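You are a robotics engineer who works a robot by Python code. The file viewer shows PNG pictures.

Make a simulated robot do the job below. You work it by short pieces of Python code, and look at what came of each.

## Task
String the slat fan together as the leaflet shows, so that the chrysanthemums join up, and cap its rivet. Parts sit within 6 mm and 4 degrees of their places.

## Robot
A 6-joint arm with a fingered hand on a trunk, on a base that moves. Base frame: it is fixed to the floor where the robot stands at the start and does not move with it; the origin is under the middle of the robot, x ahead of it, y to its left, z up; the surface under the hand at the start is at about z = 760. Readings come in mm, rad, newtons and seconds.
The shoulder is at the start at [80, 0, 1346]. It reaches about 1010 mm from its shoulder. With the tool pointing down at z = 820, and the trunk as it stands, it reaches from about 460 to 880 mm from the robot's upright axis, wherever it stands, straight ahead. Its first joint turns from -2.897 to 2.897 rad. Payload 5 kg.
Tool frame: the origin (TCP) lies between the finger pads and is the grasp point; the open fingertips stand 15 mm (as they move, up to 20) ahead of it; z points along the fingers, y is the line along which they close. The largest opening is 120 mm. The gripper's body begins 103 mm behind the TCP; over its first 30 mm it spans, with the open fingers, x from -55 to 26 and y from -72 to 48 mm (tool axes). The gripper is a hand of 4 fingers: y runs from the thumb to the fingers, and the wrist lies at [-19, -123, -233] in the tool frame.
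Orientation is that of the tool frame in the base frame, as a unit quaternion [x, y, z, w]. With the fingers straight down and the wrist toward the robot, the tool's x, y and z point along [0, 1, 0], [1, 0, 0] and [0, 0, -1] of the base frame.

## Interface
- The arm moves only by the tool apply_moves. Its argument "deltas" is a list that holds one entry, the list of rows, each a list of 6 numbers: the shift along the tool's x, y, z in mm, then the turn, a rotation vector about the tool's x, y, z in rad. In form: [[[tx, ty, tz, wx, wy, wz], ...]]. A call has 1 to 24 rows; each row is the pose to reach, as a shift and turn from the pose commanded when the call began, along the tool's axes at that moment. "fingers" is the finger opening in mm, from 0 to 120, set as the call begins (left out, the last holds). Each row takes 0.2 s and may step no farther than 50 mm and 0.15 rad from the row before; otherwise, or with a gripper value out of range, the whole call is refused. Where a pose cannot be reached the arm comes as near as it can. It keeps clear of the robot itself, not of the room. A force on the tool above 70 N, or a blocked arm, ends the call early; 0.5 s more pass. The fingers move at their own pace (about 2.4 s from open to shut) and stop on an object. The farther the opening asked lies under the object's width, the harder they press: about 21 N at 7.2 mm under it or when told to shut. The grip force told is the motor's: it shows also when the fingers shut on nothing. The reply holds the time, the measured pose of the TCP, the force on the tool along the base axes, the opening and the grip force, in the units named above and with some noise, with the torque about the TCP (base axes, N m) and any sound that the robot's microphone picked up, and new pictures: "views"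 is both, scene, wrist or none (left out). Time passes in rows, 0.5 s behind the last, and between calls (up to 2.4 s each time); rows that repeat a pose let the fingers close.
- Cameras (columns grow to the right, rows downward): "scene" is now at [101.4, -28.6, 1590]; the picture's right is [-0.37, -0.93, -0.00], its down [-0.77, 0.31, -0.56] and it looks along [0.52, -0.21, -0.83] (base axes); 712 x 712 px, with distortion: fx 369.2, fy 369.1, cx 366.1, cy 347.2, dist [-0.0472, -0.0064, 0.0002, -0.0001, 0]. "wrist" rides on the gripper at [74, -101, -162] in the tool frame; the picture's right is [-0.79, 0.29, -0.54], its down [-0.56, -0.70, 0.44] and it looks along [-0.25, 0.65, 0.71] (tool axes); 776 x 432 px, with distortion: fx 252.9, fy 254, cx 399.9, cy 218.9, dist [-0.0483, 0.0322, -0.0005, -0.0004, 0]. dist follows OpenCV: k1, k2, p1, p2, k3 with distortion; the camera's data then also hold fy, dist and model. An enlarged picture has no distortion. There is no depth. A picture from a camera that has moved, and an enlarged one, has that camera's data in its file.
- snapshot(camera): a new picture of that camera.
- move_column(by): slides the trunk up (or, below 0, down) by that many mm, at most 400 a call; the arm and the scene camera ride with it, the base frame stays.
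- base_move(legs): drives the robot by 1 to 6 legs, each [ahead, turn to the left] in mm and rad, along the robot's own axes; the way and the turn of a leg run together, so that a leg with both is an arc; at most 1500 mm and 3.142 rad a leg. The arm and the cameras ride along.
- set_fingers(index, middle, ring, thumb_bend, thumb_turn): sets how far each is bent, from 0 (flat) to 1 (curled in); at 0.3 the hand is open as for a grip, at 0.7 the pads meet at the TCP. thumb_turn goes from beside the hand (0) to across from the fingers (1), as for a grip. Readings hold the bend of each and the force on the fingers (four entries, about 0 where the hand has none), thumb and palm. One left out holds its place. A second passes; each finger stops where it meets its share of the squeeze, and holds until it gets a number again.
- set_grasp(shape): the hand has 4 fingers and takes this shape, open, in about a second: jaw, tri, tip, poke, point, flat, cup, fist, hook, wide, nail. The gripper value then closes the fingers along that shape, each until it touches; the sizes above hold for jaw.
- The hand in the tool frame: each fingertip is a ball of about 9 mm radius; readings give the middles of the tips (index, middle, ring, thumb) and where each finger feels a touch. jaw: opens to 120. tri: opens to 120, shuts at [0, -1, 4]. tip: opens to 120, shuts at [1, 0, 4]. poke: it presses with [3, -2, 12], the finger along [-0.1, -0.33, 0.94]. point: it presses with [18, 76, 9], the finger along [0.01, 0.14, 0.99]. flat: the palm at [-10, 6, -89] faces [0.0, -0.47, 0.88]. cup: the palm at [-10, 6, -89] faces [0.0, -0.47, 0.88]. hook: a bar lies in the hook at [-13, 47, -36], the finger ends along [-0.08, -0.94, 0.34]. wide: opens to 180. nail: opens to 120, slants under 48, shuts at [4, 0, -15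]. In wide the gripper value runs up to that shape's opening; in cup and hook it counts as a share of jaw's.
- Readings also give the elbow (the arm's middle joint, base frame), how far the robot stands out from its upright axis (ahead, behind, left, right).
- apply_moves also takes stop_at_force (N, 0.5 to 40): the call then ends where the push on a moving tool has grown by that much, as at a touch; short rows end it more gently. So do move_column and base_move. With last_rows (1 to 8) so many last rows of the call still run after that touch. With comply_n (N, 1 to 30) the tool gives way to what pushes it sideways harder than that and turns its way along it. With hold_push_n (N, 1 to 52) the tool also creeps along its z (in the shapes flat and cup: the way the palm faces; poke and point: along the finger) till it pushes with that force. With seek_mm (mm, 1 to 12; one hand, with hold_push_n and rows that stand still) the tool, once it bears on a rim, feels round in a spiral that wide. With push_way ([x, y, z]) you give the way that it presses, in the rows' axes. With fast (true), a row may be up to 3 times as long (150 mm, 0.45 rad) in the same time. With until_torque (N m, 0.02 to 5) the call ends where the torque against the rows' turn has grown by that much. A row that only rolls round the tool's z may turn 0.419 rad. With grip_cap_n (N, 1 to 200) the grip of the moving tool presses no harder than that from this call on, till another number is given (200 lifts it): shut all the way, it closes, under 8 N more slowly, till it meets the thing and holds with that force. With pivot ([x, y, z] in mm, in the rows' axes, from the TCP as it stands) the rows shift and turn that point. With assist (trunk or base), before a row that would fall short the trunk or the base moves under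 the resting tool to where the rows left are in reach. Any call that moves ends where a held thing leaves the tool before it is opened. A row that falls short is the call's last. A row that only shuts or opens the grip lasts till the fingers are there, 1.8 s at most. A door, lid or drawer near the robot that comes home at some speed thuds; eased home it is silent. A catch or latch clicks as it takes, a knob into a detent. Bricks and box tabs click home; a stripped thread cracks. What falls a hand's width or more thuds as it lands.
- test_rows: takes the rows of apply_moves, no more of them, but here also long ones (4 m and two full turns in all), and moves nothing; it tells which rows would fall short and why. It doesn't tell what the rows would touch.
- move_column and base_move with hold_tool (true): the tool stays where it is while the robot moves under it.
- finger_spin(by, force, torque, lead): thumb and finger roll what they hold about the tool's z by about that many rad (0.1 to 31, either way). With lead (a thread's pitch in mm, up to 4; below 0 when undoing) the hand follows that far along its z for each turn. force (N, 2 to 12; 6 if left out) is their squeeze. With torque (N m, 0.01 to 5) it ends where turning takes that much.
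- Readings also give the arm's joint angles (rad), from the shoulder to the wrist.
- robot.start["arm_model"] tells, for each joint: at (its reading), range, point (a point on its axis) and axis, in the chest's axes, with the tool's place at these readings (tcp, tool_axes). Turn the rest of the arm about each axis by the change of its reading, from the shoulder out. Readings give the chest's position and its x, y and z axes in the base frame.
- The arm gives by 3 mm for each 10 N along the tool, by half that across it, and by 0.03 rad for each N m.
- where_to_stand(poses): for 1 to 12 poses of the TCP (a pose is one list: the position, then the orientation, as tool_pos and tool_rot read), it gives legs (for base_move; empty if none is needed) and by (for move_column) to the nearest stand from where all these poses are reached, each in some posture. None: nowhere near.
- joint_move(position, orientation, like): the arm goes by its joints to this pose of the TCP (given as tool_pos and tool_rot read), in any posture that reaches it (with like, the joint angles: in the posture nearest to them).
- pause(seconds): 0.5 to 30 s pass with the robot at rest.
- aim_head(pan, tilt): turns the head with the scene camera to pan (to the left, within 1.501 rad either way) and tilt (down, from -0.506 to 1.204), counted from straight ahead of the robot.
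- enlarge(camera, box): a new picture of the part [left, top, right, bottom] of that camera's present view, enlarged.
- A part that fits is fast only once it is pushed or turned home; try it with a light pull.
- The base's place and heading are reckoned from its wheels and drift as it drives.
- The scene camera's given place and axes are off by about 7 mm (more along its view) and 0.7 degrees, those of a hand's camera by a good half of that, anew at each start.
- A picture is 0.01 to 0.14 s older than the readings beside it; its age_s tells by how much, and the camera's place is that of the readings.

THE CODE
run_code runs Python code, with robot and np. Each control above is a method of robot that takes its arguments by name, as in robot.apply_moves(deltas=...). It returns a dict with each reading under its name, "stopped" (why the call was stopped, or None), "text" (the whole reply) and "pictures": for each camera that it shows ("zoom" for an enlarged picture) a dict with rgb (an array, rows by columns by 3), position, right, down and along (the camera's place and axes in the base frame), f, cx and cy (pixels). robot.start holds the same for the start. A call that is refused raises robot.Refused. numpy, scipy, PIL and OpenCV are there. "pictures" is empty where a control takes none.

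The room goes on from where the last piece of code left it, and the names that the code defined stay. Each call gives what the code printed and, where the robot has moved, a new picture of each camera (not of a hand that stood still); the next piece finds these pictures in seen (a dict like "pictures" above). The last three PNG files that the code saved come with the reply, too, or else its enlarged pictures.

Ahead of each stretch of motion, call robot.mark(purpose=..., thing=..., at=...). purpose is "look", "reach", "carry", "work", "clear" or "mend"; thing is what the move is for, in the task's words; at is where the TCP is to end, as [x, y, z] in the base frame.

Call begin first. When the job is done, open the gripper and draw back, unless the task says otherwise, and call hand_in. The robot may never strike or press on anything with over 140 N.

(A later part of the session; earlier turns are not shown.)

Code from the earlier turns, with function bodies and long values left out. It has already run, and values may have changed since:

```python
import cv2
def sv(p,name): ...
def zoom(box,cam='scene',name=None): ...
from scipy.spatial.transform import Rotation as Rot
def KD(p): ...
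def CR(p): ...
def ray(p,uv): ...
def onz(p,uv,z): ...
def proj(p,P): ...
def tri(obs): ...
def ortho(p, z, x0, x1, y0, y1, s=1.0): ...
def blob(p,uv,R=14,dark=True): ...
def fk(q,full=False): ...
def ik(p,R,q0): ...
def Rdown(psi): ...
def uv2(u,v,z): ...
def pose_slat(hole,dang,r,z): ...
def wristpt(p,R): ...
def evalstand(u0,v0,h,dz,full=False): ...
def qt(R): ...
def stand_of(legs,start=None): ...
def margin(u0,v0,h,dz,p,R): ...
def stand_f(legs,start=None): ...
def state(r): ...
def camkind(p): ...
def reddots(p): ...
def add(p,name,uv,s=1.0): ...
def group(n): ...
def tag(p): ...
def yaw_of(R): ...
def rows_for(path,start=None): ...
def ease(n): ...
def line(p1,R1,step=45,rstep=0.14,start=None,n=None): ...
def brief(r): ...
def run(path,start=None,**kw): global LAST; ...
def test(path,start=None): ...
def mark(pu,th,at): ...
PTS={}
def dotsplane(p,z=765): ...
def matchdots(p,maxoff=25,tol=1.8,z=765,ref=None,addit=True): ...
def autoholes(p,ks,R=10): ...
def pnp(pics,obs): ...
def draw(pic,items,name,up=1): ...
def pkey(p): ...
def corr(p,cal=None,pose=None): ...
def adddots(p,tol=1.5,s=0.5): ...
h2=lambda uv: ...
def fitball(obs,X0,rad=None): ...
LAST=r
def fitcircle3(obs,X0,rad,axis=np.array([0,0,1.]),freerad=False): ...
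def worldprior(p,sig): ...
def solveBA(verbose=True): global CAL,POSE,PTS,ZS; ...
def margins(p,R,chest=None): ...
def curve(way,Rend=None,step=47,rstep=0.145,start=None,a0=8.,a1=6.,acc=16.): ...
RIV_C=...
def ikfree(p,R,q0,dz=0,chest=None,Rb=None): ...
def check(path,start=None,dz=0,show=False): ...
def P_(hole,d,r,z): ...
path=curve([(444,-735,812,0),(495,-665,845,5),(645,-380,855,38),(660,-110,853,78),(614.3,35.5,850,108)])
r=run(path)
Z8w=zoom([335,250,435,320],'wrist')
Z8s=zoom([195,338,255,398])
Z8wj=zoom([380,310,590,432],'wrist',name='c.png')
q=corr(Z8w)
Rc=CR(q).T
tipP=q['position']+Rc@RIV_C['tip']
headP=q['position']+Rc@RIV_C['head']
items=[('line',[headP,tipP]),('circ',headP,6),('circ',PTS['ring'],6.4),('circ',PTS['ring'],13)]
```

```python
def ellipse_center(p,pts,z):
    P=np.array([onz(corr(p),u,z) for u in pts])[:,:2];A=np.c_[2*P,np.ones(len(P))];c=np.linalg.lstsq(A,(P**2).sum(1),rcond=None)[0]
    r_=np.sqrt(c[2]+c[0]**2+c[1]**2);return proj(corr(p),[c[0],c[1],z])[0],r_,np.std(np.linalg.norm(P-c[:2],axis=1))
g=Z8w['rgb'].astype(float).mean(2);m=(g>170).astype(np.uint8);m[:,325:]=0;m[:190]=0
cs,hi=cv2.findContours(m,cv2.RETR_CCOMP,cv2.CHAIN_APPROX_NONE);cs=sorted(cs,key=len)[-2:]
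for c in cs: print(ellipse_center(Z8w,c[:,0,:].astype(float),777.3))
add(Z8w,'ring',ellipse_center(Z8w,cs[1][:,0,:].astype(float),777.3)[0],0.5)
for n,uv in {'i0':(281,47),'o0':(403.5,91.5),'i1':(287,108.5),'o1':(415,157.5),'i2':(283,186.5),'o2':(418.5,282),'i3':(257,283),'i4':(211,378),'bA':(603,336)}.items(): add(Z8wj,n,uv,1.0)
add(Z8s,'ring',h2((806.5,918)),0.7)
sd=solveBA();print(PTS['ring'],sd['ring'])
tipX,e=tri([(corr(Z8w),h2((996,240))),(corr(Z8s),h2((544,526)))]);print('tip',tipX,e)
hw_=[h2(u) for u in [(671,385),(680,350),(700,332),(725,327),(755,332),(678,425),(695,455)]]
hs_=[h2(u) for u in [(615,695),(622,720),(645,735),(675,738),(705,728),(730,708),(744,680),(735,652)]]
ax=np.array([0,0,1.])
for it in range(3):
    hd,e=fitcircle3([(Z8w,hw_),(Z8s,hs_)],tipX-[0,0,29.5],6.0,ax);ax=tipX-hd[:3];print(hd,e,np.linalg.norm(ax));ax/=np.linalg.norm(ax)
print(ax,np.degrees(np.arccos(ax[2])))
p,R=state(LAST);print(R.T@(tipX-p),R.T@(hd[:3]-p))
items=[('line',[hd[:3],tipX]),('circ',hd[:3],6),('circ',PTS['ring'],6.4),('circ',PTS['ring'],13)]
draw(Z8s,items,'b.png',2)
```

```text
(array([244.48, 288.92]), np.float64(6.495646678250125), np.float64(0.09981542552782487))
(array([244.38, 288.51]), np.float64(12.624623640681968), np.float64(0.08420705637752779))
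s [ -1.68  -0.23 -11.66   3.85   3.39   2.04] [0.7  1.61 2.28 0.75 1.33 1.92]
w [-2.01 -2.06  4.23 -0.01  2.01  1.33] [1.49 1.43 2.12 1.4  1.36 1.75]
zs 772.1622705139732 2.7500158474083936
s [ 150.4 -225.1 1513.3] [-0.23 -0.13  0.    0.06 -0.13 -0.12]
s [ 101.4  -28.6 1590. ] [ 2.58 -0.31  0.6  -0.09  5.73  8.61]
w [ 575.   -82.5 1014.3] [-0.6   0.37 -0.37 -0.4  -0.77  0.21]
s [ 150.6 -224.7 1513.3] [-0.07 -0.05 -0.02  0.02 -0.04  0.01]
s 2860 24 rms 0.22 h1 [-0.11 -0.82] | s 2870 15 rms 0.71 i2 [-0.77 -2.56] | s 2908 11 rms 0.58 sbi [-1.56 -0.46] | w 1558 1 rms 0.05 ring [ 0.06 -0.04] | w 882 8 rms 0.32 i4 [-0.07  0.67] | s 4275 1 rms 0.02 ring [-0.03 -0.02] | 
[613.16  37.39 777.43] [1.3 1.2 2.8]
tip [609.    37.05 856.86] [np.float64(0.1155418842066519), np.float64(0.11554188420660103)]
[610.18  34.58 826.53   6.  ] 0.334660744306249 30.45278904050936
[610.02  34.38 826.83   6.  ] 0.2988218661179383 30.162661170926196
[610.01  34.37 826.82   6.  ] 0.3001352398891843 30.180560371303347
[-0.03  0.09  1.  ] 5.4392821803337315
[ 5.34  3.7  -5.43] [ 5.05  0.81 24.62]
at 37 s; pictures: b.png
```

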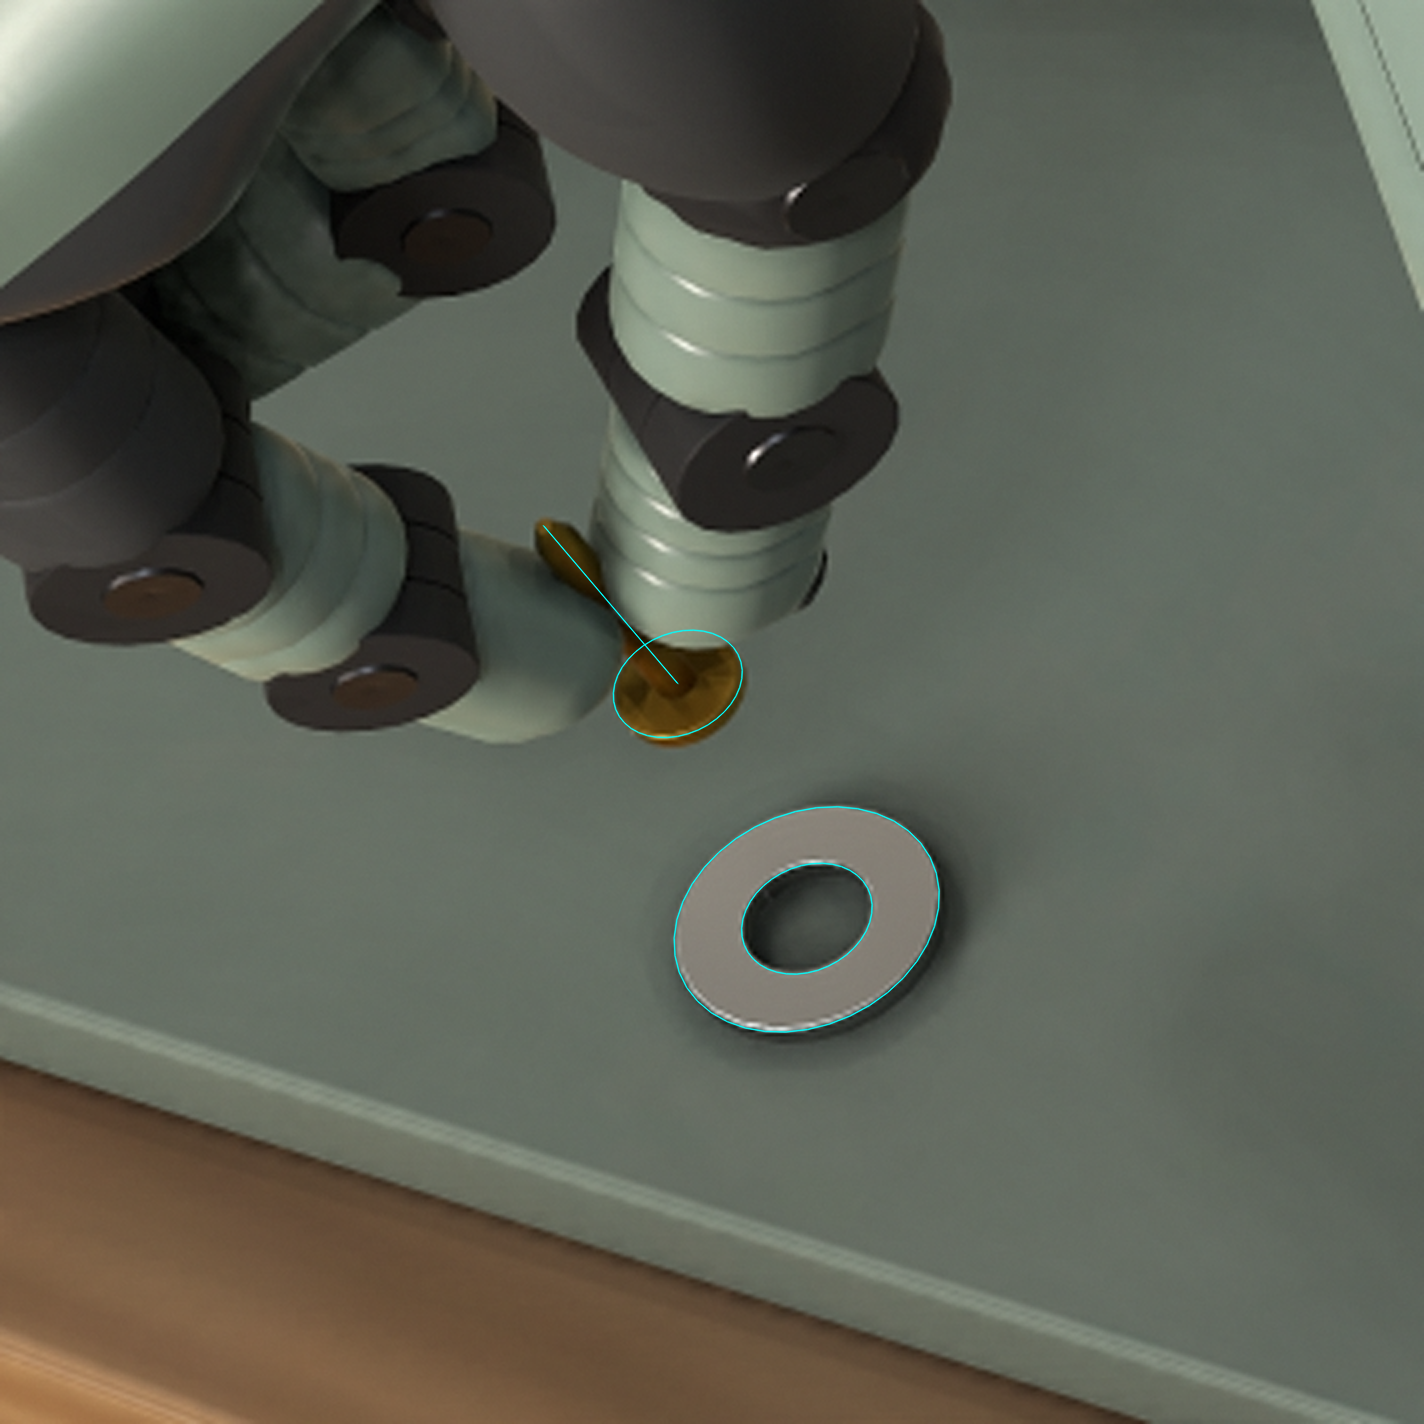

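```python
def about(X,Rw,shift,start=None):
    p,R=state(LAST) if start is None else start
    return X+Rw@(p-X)+shift,Rw@R
def align(a,b):
    c=np.cross(a,b);n=np.linalg.norm(c);return Rot.from_rotvec(c/n*np.arctan2(n,a@b)).as_matrix() if n>1e-9 else np.eye(3)
ring=PTS['ring'].copy();H=hd[:3]
Hr=p+R@np.array([1.2,-0.5,25.])
p1,R1=about(Hr,align(ax,np.array([0,0,1.])),np.r_[ring[:2]-H[:2],-3.])
path=line(p1,R1,step=4,rstep=0.04);check(path)
mark('carry','rivet',p1-[0,0,38])
r=run(path)
r=robot.move_column(by=-38);LAST=r;brief(r);print(r['touch'])
Z9w=zoom([335,250,435,320],'wrist');Z9s=zoom([195,338,255,398]);Z9wj=zoom([400,300,610,432],'wrist')
items=[('circ',PTS['ring'],6.4),('circ',PTS['ring'],13)]
draw(Z9w,items,'a.png',2);draw(Z9s,items,'b.png',2);draw(Z9wj,[('line',[PTS['i%d'%k],PTS['o%d'%k]]) for k in (0,2,3,4)],'c.png')
```

```text
4 rows; min margins [123.73   0.05 961.53] [3 0 1]
every row is in reach
{'time': 38.3, 'tool_pos': [619.0, 36.6, 849.4], 'wrist_force': [0.5, 0.1, -0.4], 'wrist_torque': [-0.02, -0.02, 0.05], 'gripper_width': 2.6, 'gripper_force': 7.2, 'finger forces': [5.2, 0.0, 0.1, 0.0, 5.2, 0.0], 'joint angles': [-1.01, 0.62, 0.0, 1.39, 0.8, -1.92, -1.3]} yaw 108.07 z-axis [ -30.2   88.2 -995.6] chest z 1269.4 stopped None
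['touch: [[1.6, 3.2, 3.4], -, -, [1.4, -1.1, 4.0]]', "joints allow a turn about the tool's z of: [2.618, -0.175]"]
{'time': 39.4, 'tool_pos': [618.8, 36.2, 811.2], 'wrist_force': [-0.2, -0.7, -0.9], 'wrist_torque': [-0.01, 0.02, -0.01], 'gripper_width': 2.6, 'gripper_force': 7.0, 'finger forces': [5.2, 0.0, 0.1, 0.0, 5.2, 0.0], 'joint angles': [-1.01, 0.62, 0.0, 1.4, 0.8, -1.93, -1.29]} yaw 108.07 z-axis [ -30.2   88.2 -995.6] chest z 1226.2 stopped None
['touch: [[1.6, 2.7, 3.7], -, -, [2.1, -1.5, 3.9]]']
[[1.6, 2.7, 3.7], None, None, [2.1, -1.5, 3.9]]
at 39 s; pictures: scene, wrist, a.png, b.png, c.png
```

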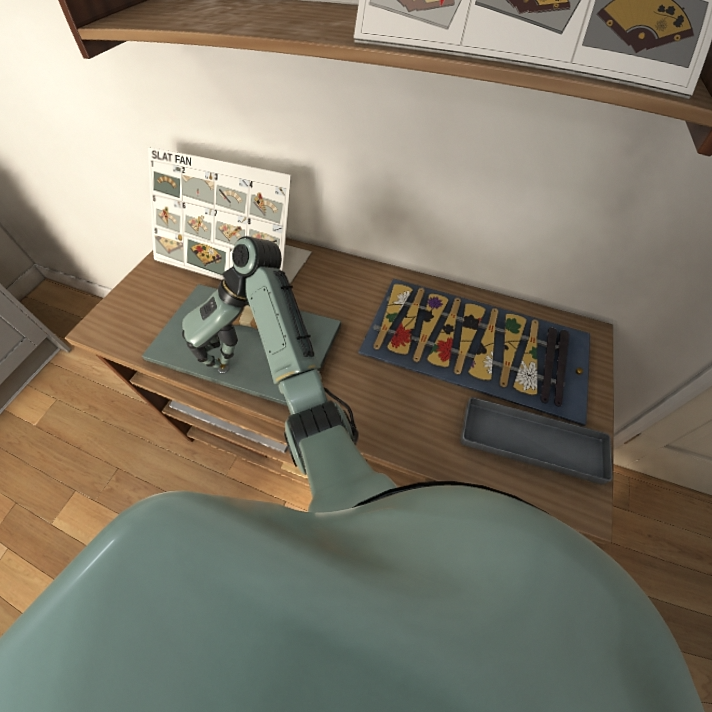

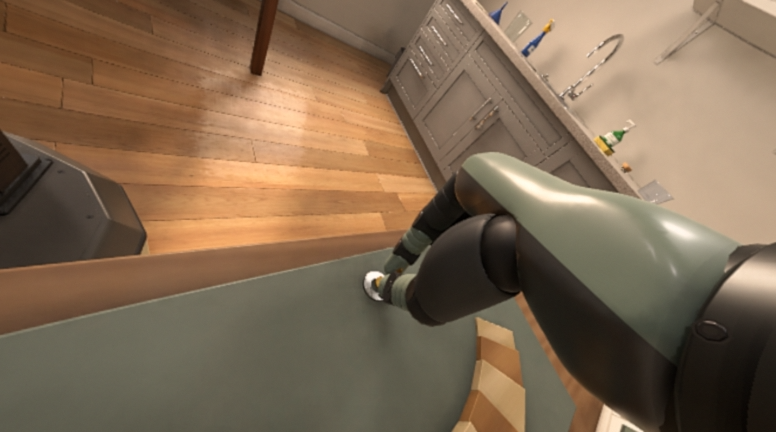

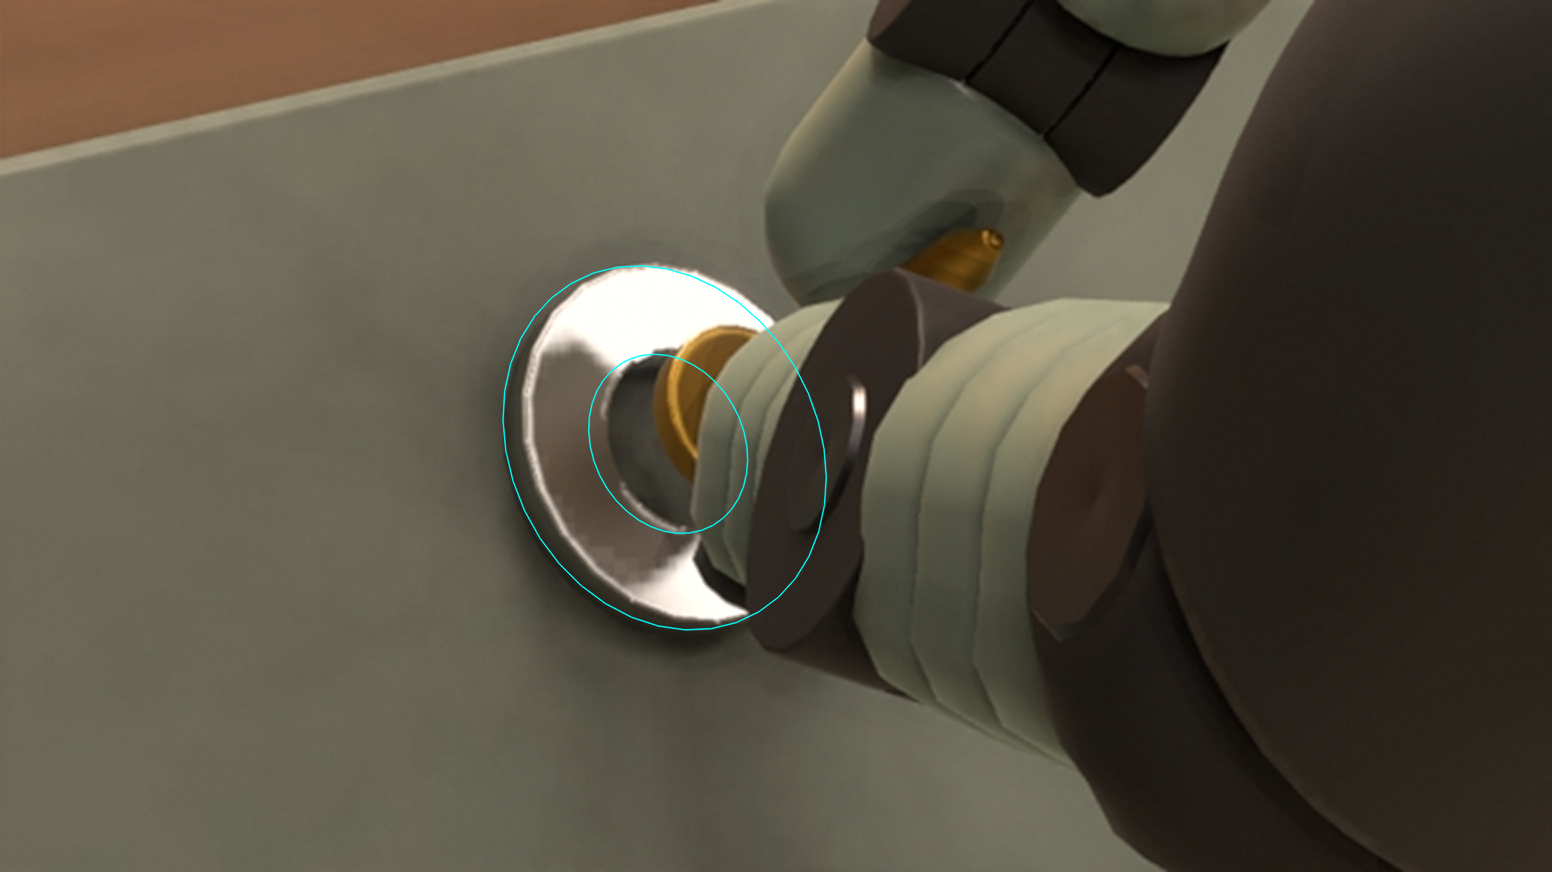

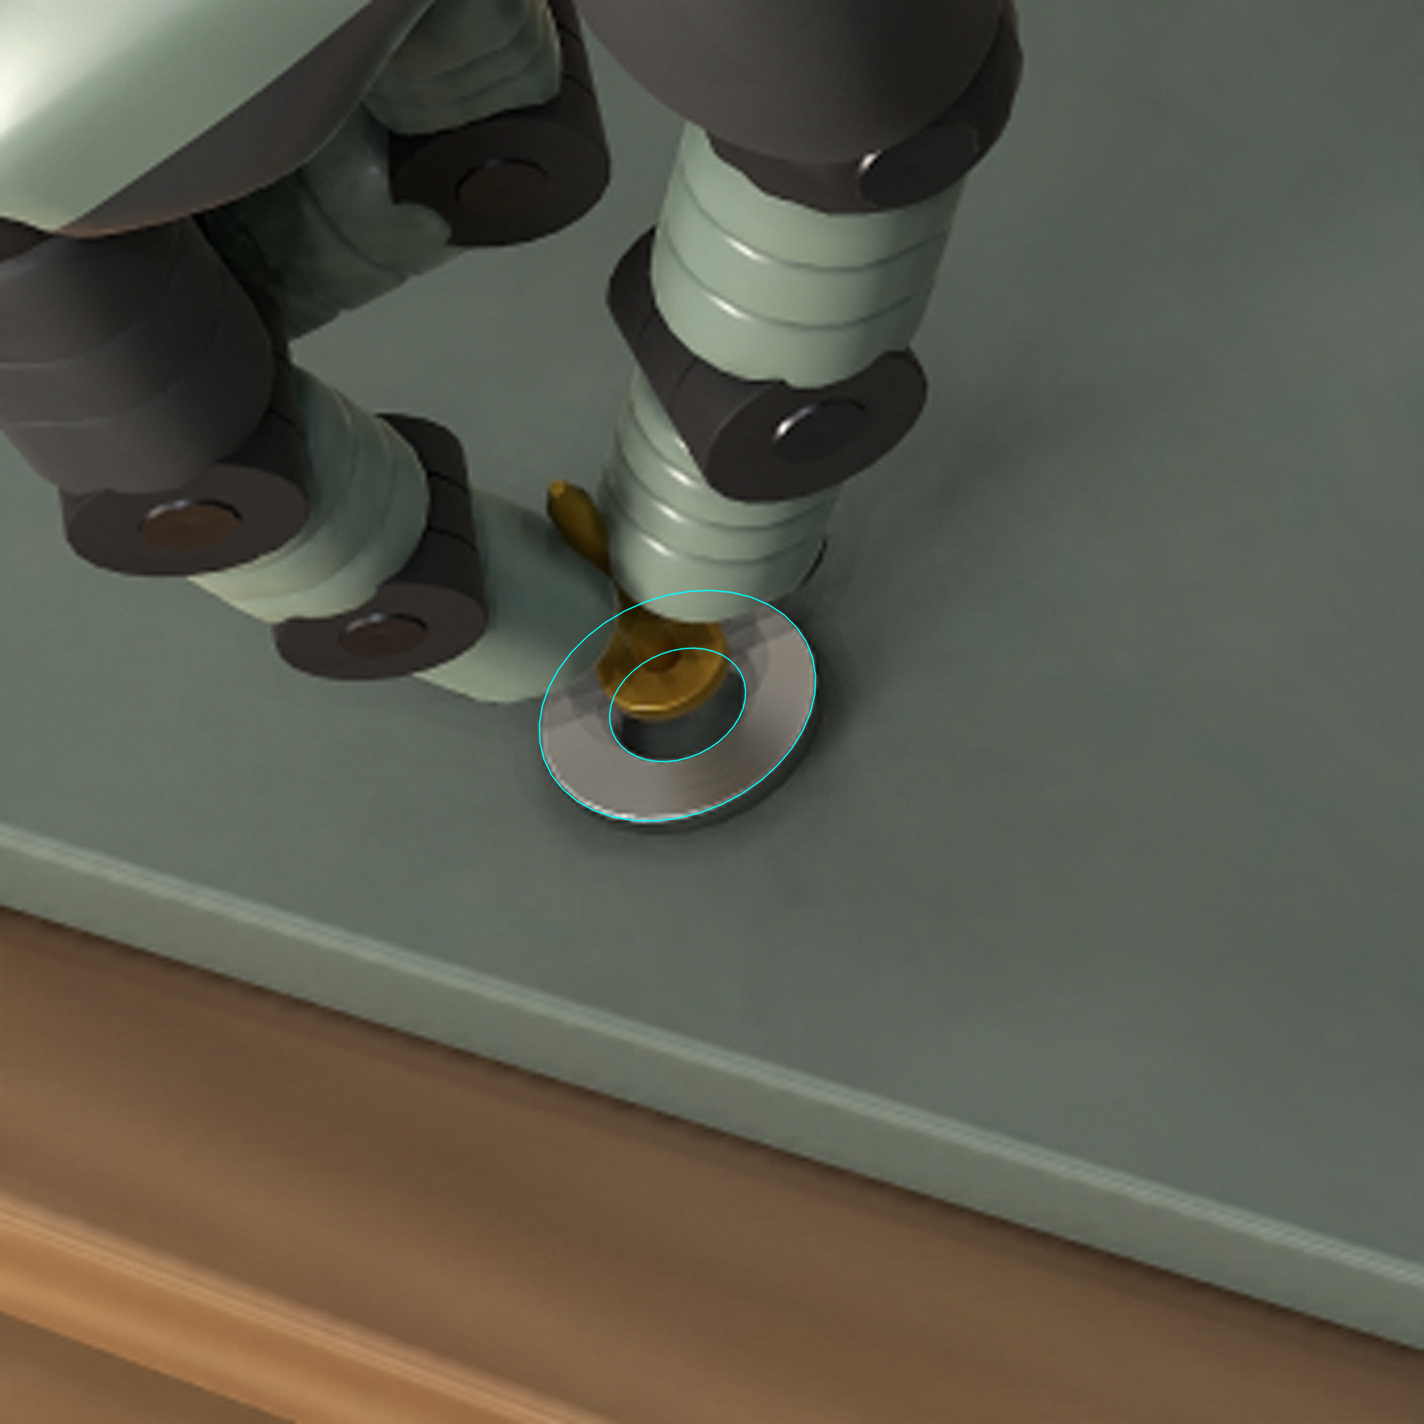

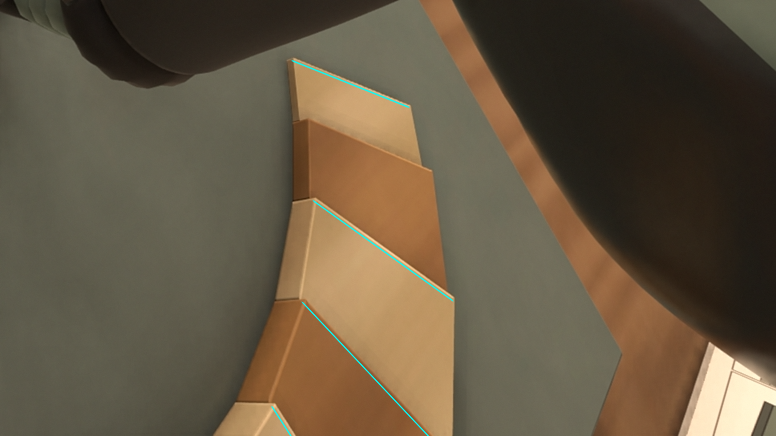

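```python
c,r_,e=ellipse_center(Z9w,[h2(u) for u in [(524,410),(535,340),(565,295),(610,270),(650,264),(700,277),(745,305),(533,480),(568,550),(620,596),(670,617),(715,622)]],ring[2]);print(c,r_,e)
print(ellipse_center(Z9w,[h2(u) for u in [(607,412),(617,372),(650,352),(620,480),(652,512),(690,527)]],ring[2]))
add(Z9w,'ring',c,0.7)
for n,uv in {'i0':(293,58.5),'o0':(410,105),'i1':(308.5,119.5),'o1':(432,169),'i2':(315,198.5),'o2':(455,298),'i3':(302,299.5),'i4':(274,403),'bA':(622,354)}.items(): add(Z9wj,n,uv,1.0)
c,r_,e=ellipse_center(Z9s,[h2(u) for u in [(541,735),(560,790),(600,814),(640,820),(700,814),(760,785),(803,735),(815,685),(800,635)]],ring[2]);print(c,r_,e);add(Z9s,'ring',c,0.7)
Z9m=zoom([358,270,478,390]);Z9m2=zoom([470,300,590,420]);print(adddots(Z9m),adddots(Z9m2))
sd=solveBA();ring=PTS['ring'].copy();print(ring)
tipX,e=tri([(corr(Z9w),h2((993,238))),(corr(Z9s),h2((557,487)))]);print('tip',tipX,e)
hw_=[h2(u) for u in [(667,385),(677,350),(697,331),(722,326),(752,331),(674,425),(691,455)]]
hs_=[h2(u) for u in [(599,672),(606,695),(628,709),(658,711),(690,699),(714,677),(726,650),(718,626)]]
for it in range(3):
    hd,e=fitcircle3([(Z9w,hw_),(Z9s,hs_)],tipX-[0,0,29.5],6.0,ax);ax=tipX-hd[:3];ax/=np.linalg.norm(ax)
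print(hd,e,ax,'offset',hd[:3]-ring)
hd2,e=fitcircle3([(Z9w,hw_),(Z9s,hs_)],tipX-[0,0,29.5],6.0,ax,freerad=True);print(hd2,e)
```

```text
[340.08 219.04] 12.676536251634358 0.1823264077246245
(array([341.98, 217.96]), np.float64(6.4289295449174375), np.float64(0.11270162232082977))
[338.97 353.18] 12.929317298896242 0.1357777076690484
(19, 19, array([ 0.15, -0.14,  0.  ])) (17, 17, array([ 0.24, -0.11, -0.  ]))
s [ -1.72  -0.23 -12.15   3.98   3.13   1.91] [0.67 1.59 2.2  0.71 1.29 1.87]
w [-2.06 -2.36  3.78  0.13  1.91  1.26] [1.47 1.35 1.95 1.38 1.34 1.7 ]
zs 772.6457275777645 2.584708294779369
w [ 575.   -82.5 1014.3] [-0.38  0.42 -0.13  0.05 -0.62 -0.33]
s [ 150.6 -224.7 1513.3] [-0.04 -0.   -0.01  0.   -0.02  0.  ]
w [583.8 -96.1 962.4] [-0.35 -0.01 -0.25 -0.49 -0.45  0.53]
s [ 150.3 -224.6 1472.5] [ 0.07 -0.13  0.01  0.04 -0.08 -0.06]
s 4275 1 rms 0.01 ring [-0.01 -0.  ] | w 1558 1 rms 0.12 ring [-0.17 -0.05] | w 815 9 rms 0.35 i3 [1.03 0.08] | s 4275 1 rms 0.29 ring [-0.32 -0.26] | s 2176 19 rms 0.11 d15 [0.26 0.02] | s 2111 17 rms 0.12 d21 [-0.36 -0.14] | 
[613.11  37.74 777.5 ]
tip [613.17  36.68 816.36] [np.float64(0.1546136778284001), np.float64(0.15461367782860733)]
[613.5   36.9  785.94   6.  ] 0.24031213041623606 [-0.01 -0.01  1.  ] offset [ 0.38 -0.84  8.44]
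[613.27  36.81 786.02   5.84] 0.22819375607031095
at 39 s; pictures: 126_zoom.png, 127_zoom.png
```

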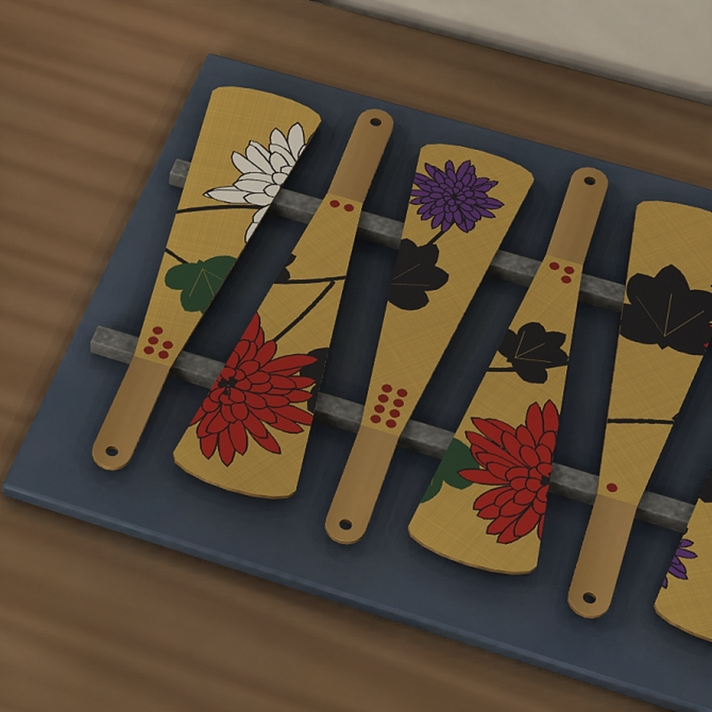

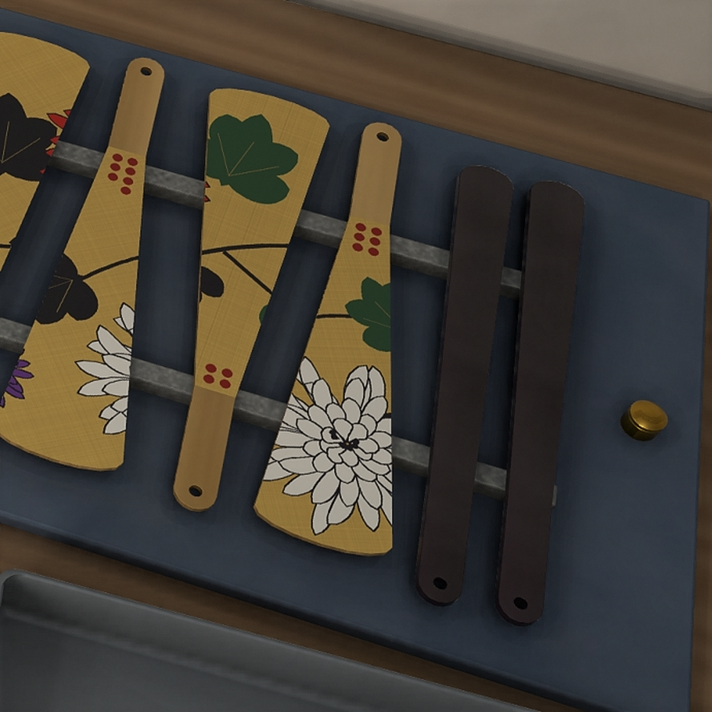

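```python
p,R=state(LAST);d=np.array([-0.3,0.9,0])
path=[(p+d+[0,0,-z],R) for z in (1.5,3,4.5,6,7.2,8.4,9.5,10.5,11.5)]
mark('carry','rivet',p+d+[0,0,-9])
r=run(path,stop_at_force=3);print(r['touch'],r['fingertips'])
Z10w=zoom([335,250,435,320],'wrist');Z10s=zoom([195,338,255,398])
items=[('circ',PTS['ring'],6.4),('circ',PTS['ring'],13)]
draw(Z10w,items,'a.png',2);draw(Z10s,items,'b.png',2)
```

```text
{'time': 41.9, 'tool_pos': [617.3, 37.8, 801.4], 'wrist_force': [0.8, 0.0, 1.4], 'wrist_torque': [0.01, 0.01, -0.02], 'gripper_width': 2.6, 'gripper_force': 7.4, 'finger forces': [5.4, 0.1, 0.1, 0.1, 5.7, 0.0], 'joint angles': [-1.01, 0.62, 0.0, 1.38, 0.8, -1.91, -1.31]} yaw 108.07 z-axis [ -30.2   88.2 -995.6] chest z 1226.2 stopped stopped in row 9: the force on the tool changed by as much as was asked; the commanded pose now lies on the row's line, as far along as the tool got
['touch: [[1.5, 3.0, 4.0], -, -, [2.3, -0.8, 4.4]]', "joints allow a turn about the tool's z of: [2.618, -0.175]", "stopped in row 9: the force on the tool changed by as much as was asked; the commanded pose now lies on the row's line, as far along as the tool got"]
[[1.5, 3.0, 4.0], None, None, [2.3, -0.8, 4.4]] [[3.1, 9.1, 5.5], [-11.6, -3.0, -69.9], [-33.6, -4.9, -77.4], [-0.5, -9.4, 2.3]]
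at 42 s; pictures: scene, wrist, a.png, b.png
```

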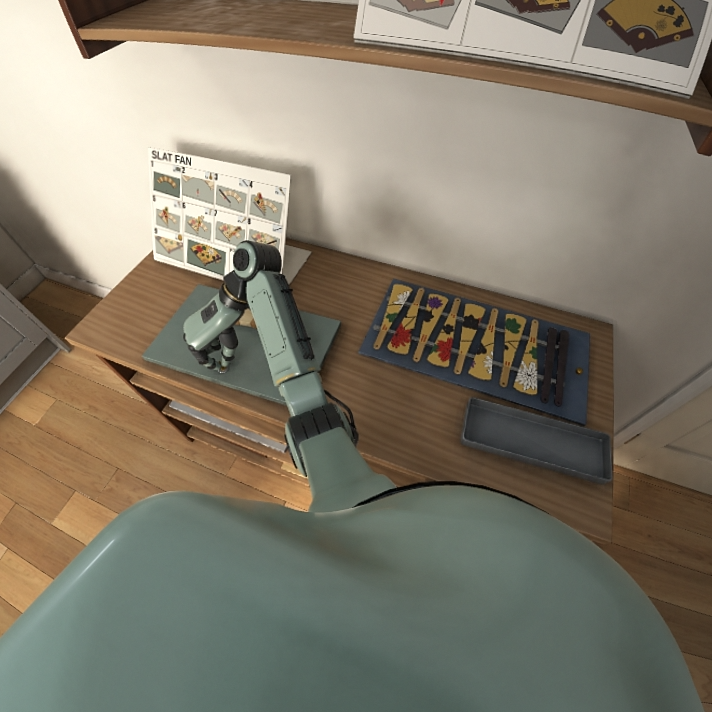

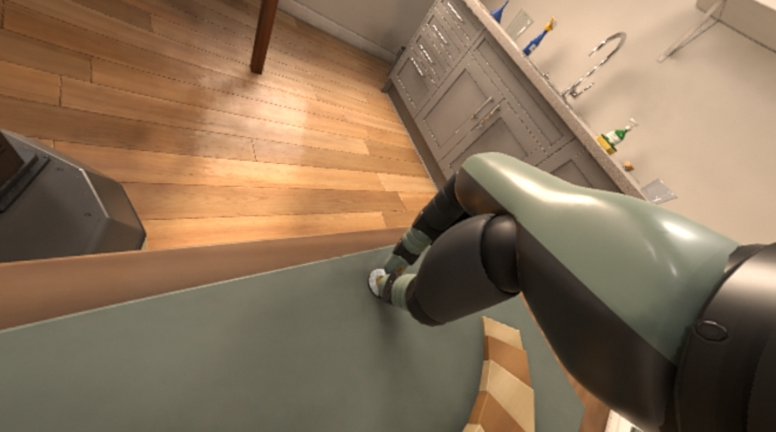

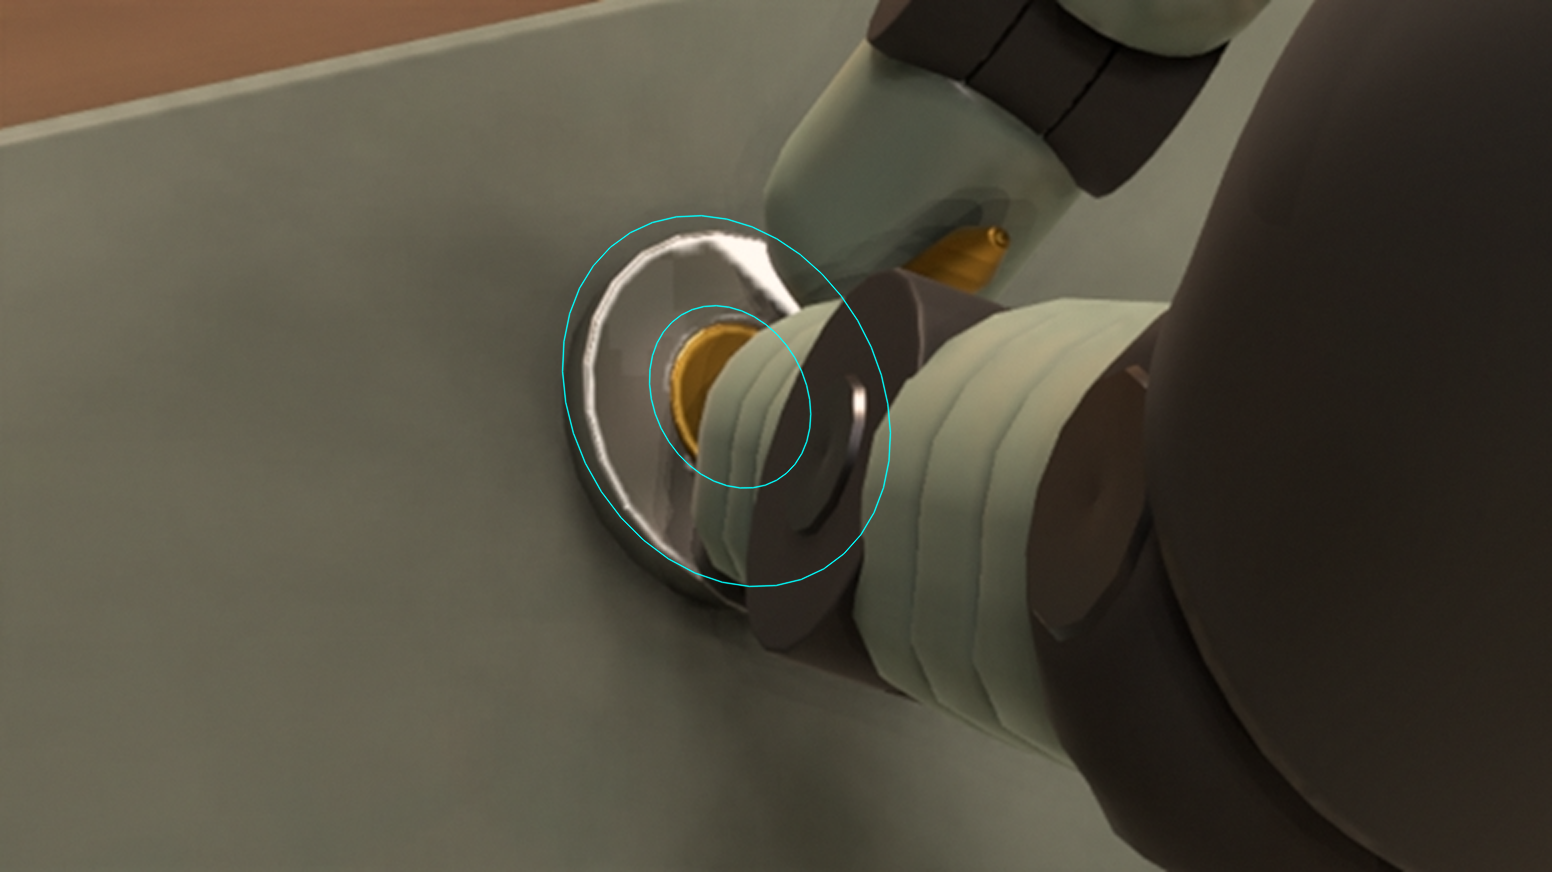

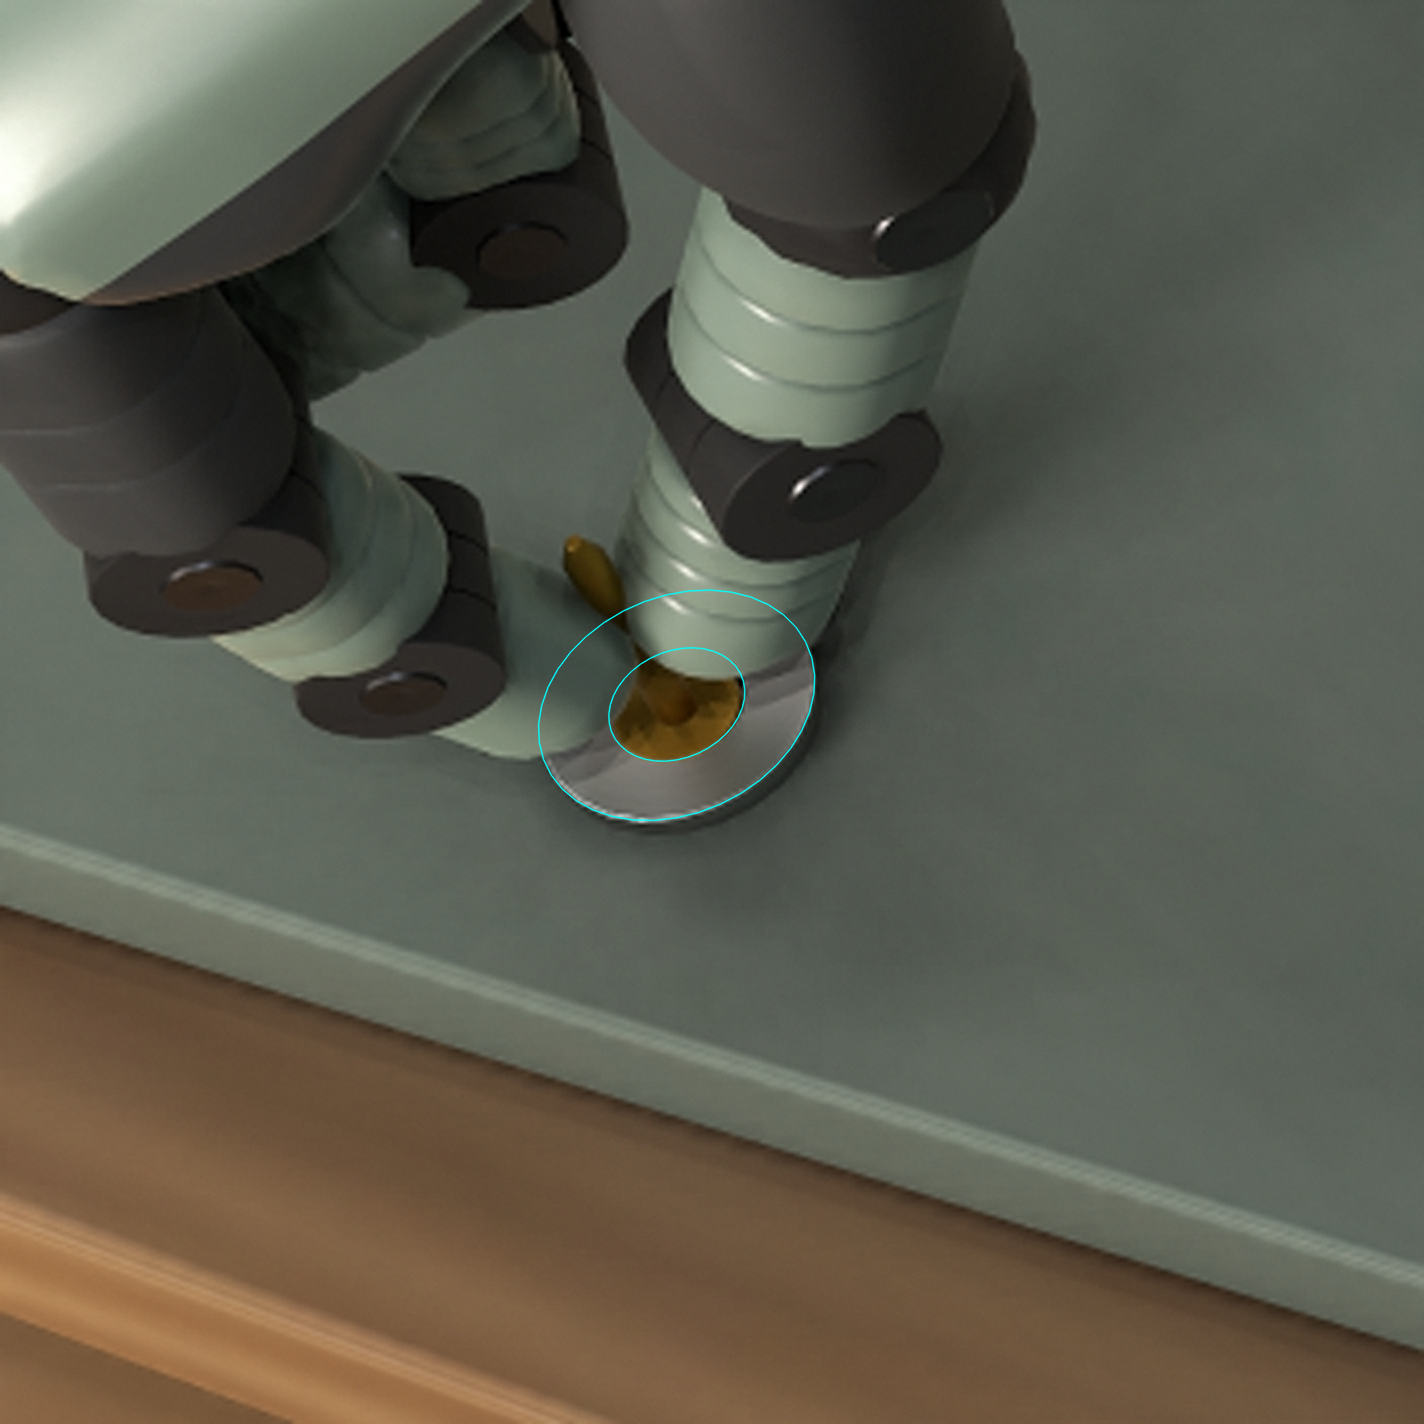

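```python
mark('work','rivet',LAST['tool_pos'])
p,R=state(LAST)
r=robot.apply_moves(deltas=[[[0]*6]*5],grip_cap_n=16,hold_push_n=8,push_way=[float(x) for x in R.T@np.array([0,0,-1.])]);LAST=r;brief(r);print(r['touch'],r['fingertips'])
Z11w=zoom([335,250,435,320],'wrist');Z11s=zoom([195,338,255,398])
items=[('circ',PTS['ring'],6.4),('circ',PTS['ring'],13),('line',[ring,ring+[0,0,30]])]
draw(Z11s,items,'b.png',1);draw(Z11w,items,'a.png',1)
```

```text
{'time': 43.0, 'tool_pos': [619.0, 38.1, 801.4], 'wrist_force': [1.1, -1.1, 7.9], 'wrist_torque': [-0.03, -0.01, -0.01], 'gripper_width': 4.1, 'gripper_force': 16.1, 'finger forces': [13.8, 0.1, 0.0, 0.0, 15.4, 0.0], 'joint angles': [-1.02, 0.61, 0.0, 1.38, 0.8, -1.91, -1.31]} yaw 107.97 z-axis [ -26.2   88.9 -995.7] chest z 1226.2 stopped None
['mean force: [0.03, -0.32, 5.13]', 'touch: [[2.0, 1.3, 2.1], -, -, [-0.2, -2.7, 1.8]]', "joints allow a turn about the tool's z of: [2.618, -0.175]", 'heard: snap']
[[2.0, 1.3, 2.1], None, None, [-0.2, -2.7, 1.8]] [[2.7, 8.9, 3.8], [-11.6, -3.0, -69.9], [-33.6, -4.9, -77.4], [-0.5, -9.4, 2.3]]
at 43 s; pictures: scene, wrist, b.png, a.png
```

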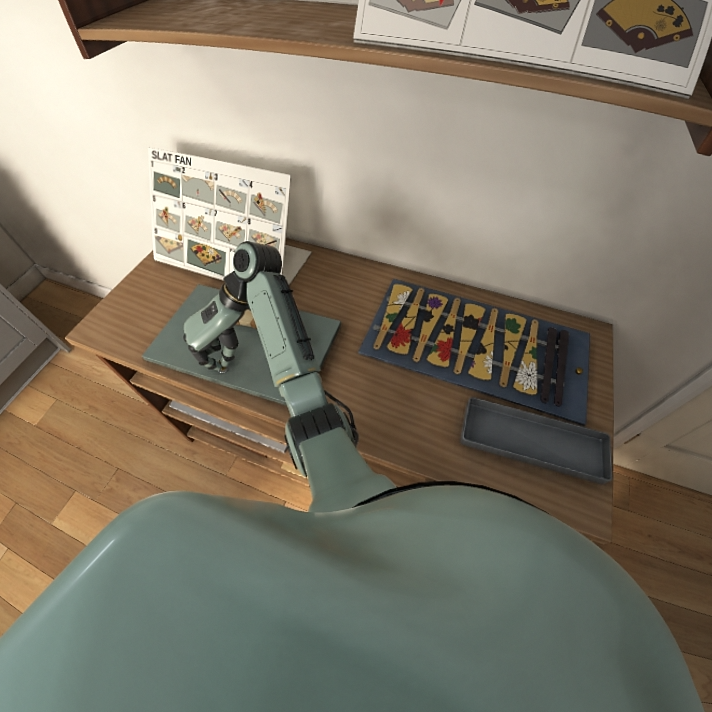

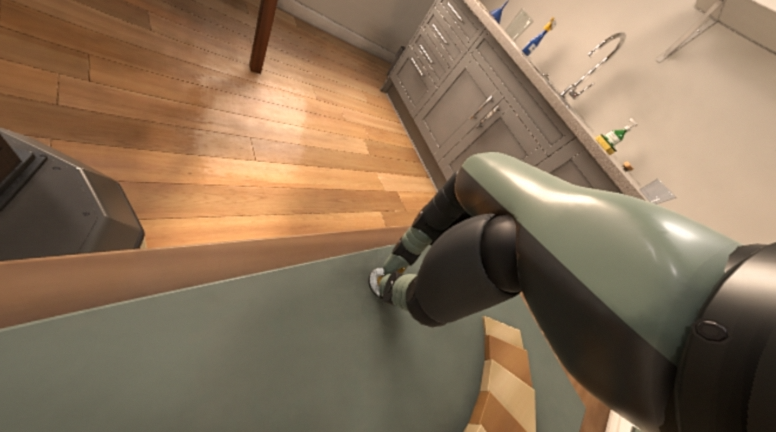

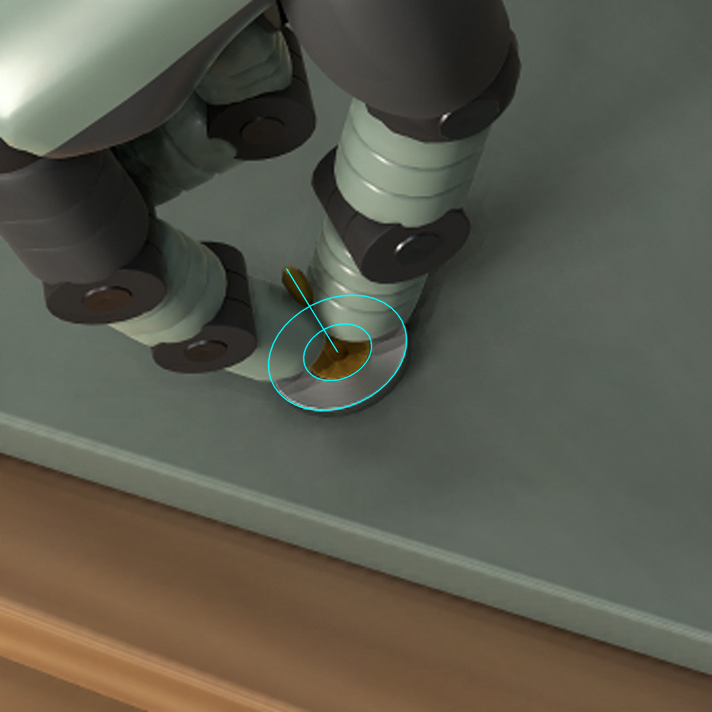

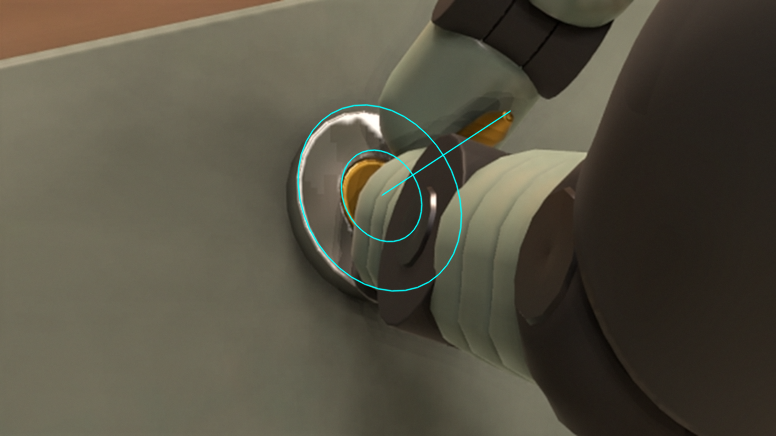

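```python
p,R=state(LAST)
tp=p+[6,-8,38];mark('clear','rivet',tp)
path=[(p+[0,0,1.0],R),(p+[0,0,2],R),(p+[0,0,4],R)]+curve([(p[0],p[1],p[2]+24,106),(tp[0],tp[1],tp[2],98)],start=(p+[0,0,4],R),a0=8,acc=8)
check(path)
r=run(path,fingers=26)
Z12w=zoom([325,250,445,335],'wrist');Z12s=zoom([195,338,255,398]);Z12wj=zoom([390,300,600,432],'wrist')
r=robot.set_grasp(shape='nail');LAST=r;brief(r);print(r['fingertips'])
items=[('circ',PTS['ring'],6.4),('circ',PTS['ring'],13),('line',[ring,ring+[0,0,30]])]
draw(Z12s,items,'b.png',2);draw(Z12w,items,'a.png',2);sv(Z12wj,'c.png')
```

```text
8 rows; min margins [124.65   0.06 916.86] [0 5 0]
every row is in reach
{'time': 44.9, 'tool_pos': [624.8, 31.1, 835.2], 'wrist_force': [0.4, 0.3, 0.8], 'wrist_torque': [0.01, -0.03, -0.01], 'gripper_width': 23.6, 'gripper_force': 0.2, 'finger forces': [0.0, 0.1, 0.0, 0.1, 0.0, 0.0], 'joint angles': [-1.03, 0.62, 0.0, 1.52, 0.7, -1.94, -1.1]} yaw 97.80 z-axis [ -10.1    1.3 -999.9] chest z 1226.2 stopped None
["joints allow a turn about the tool's z of: [2.443, -0.175]"]
{'time': 45.8, 'tool_pos': [624.8, 30.8, 834.9], 'wrist_force': [0.0, -0.2, 0.0], 'wrist_torque': [0.0, 0.02, -0.03], 'gripper_width': 117.7, 'gripper_force': 0.0, 'finger forces': [0.1, 0.0, 0.0, 0.1, 0.0, 0.1], 'joint angles': [-1.03, 0.62, 0.0, 1.52, 0.7, -1.94, -1.1]} yaw 98.15 z-axis [ -10.1    1.3 -999.9] chest z 1226.2 stopped None
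[[-0.1, 68.1, 3.6], [-11.1, -4.1, -55.7], [-32.9, -8.1, -65.0], [-0.1, -68.3, 2.8]]
at 46 s; pictures: scene, wrist, b.png, a.png, c.png
```

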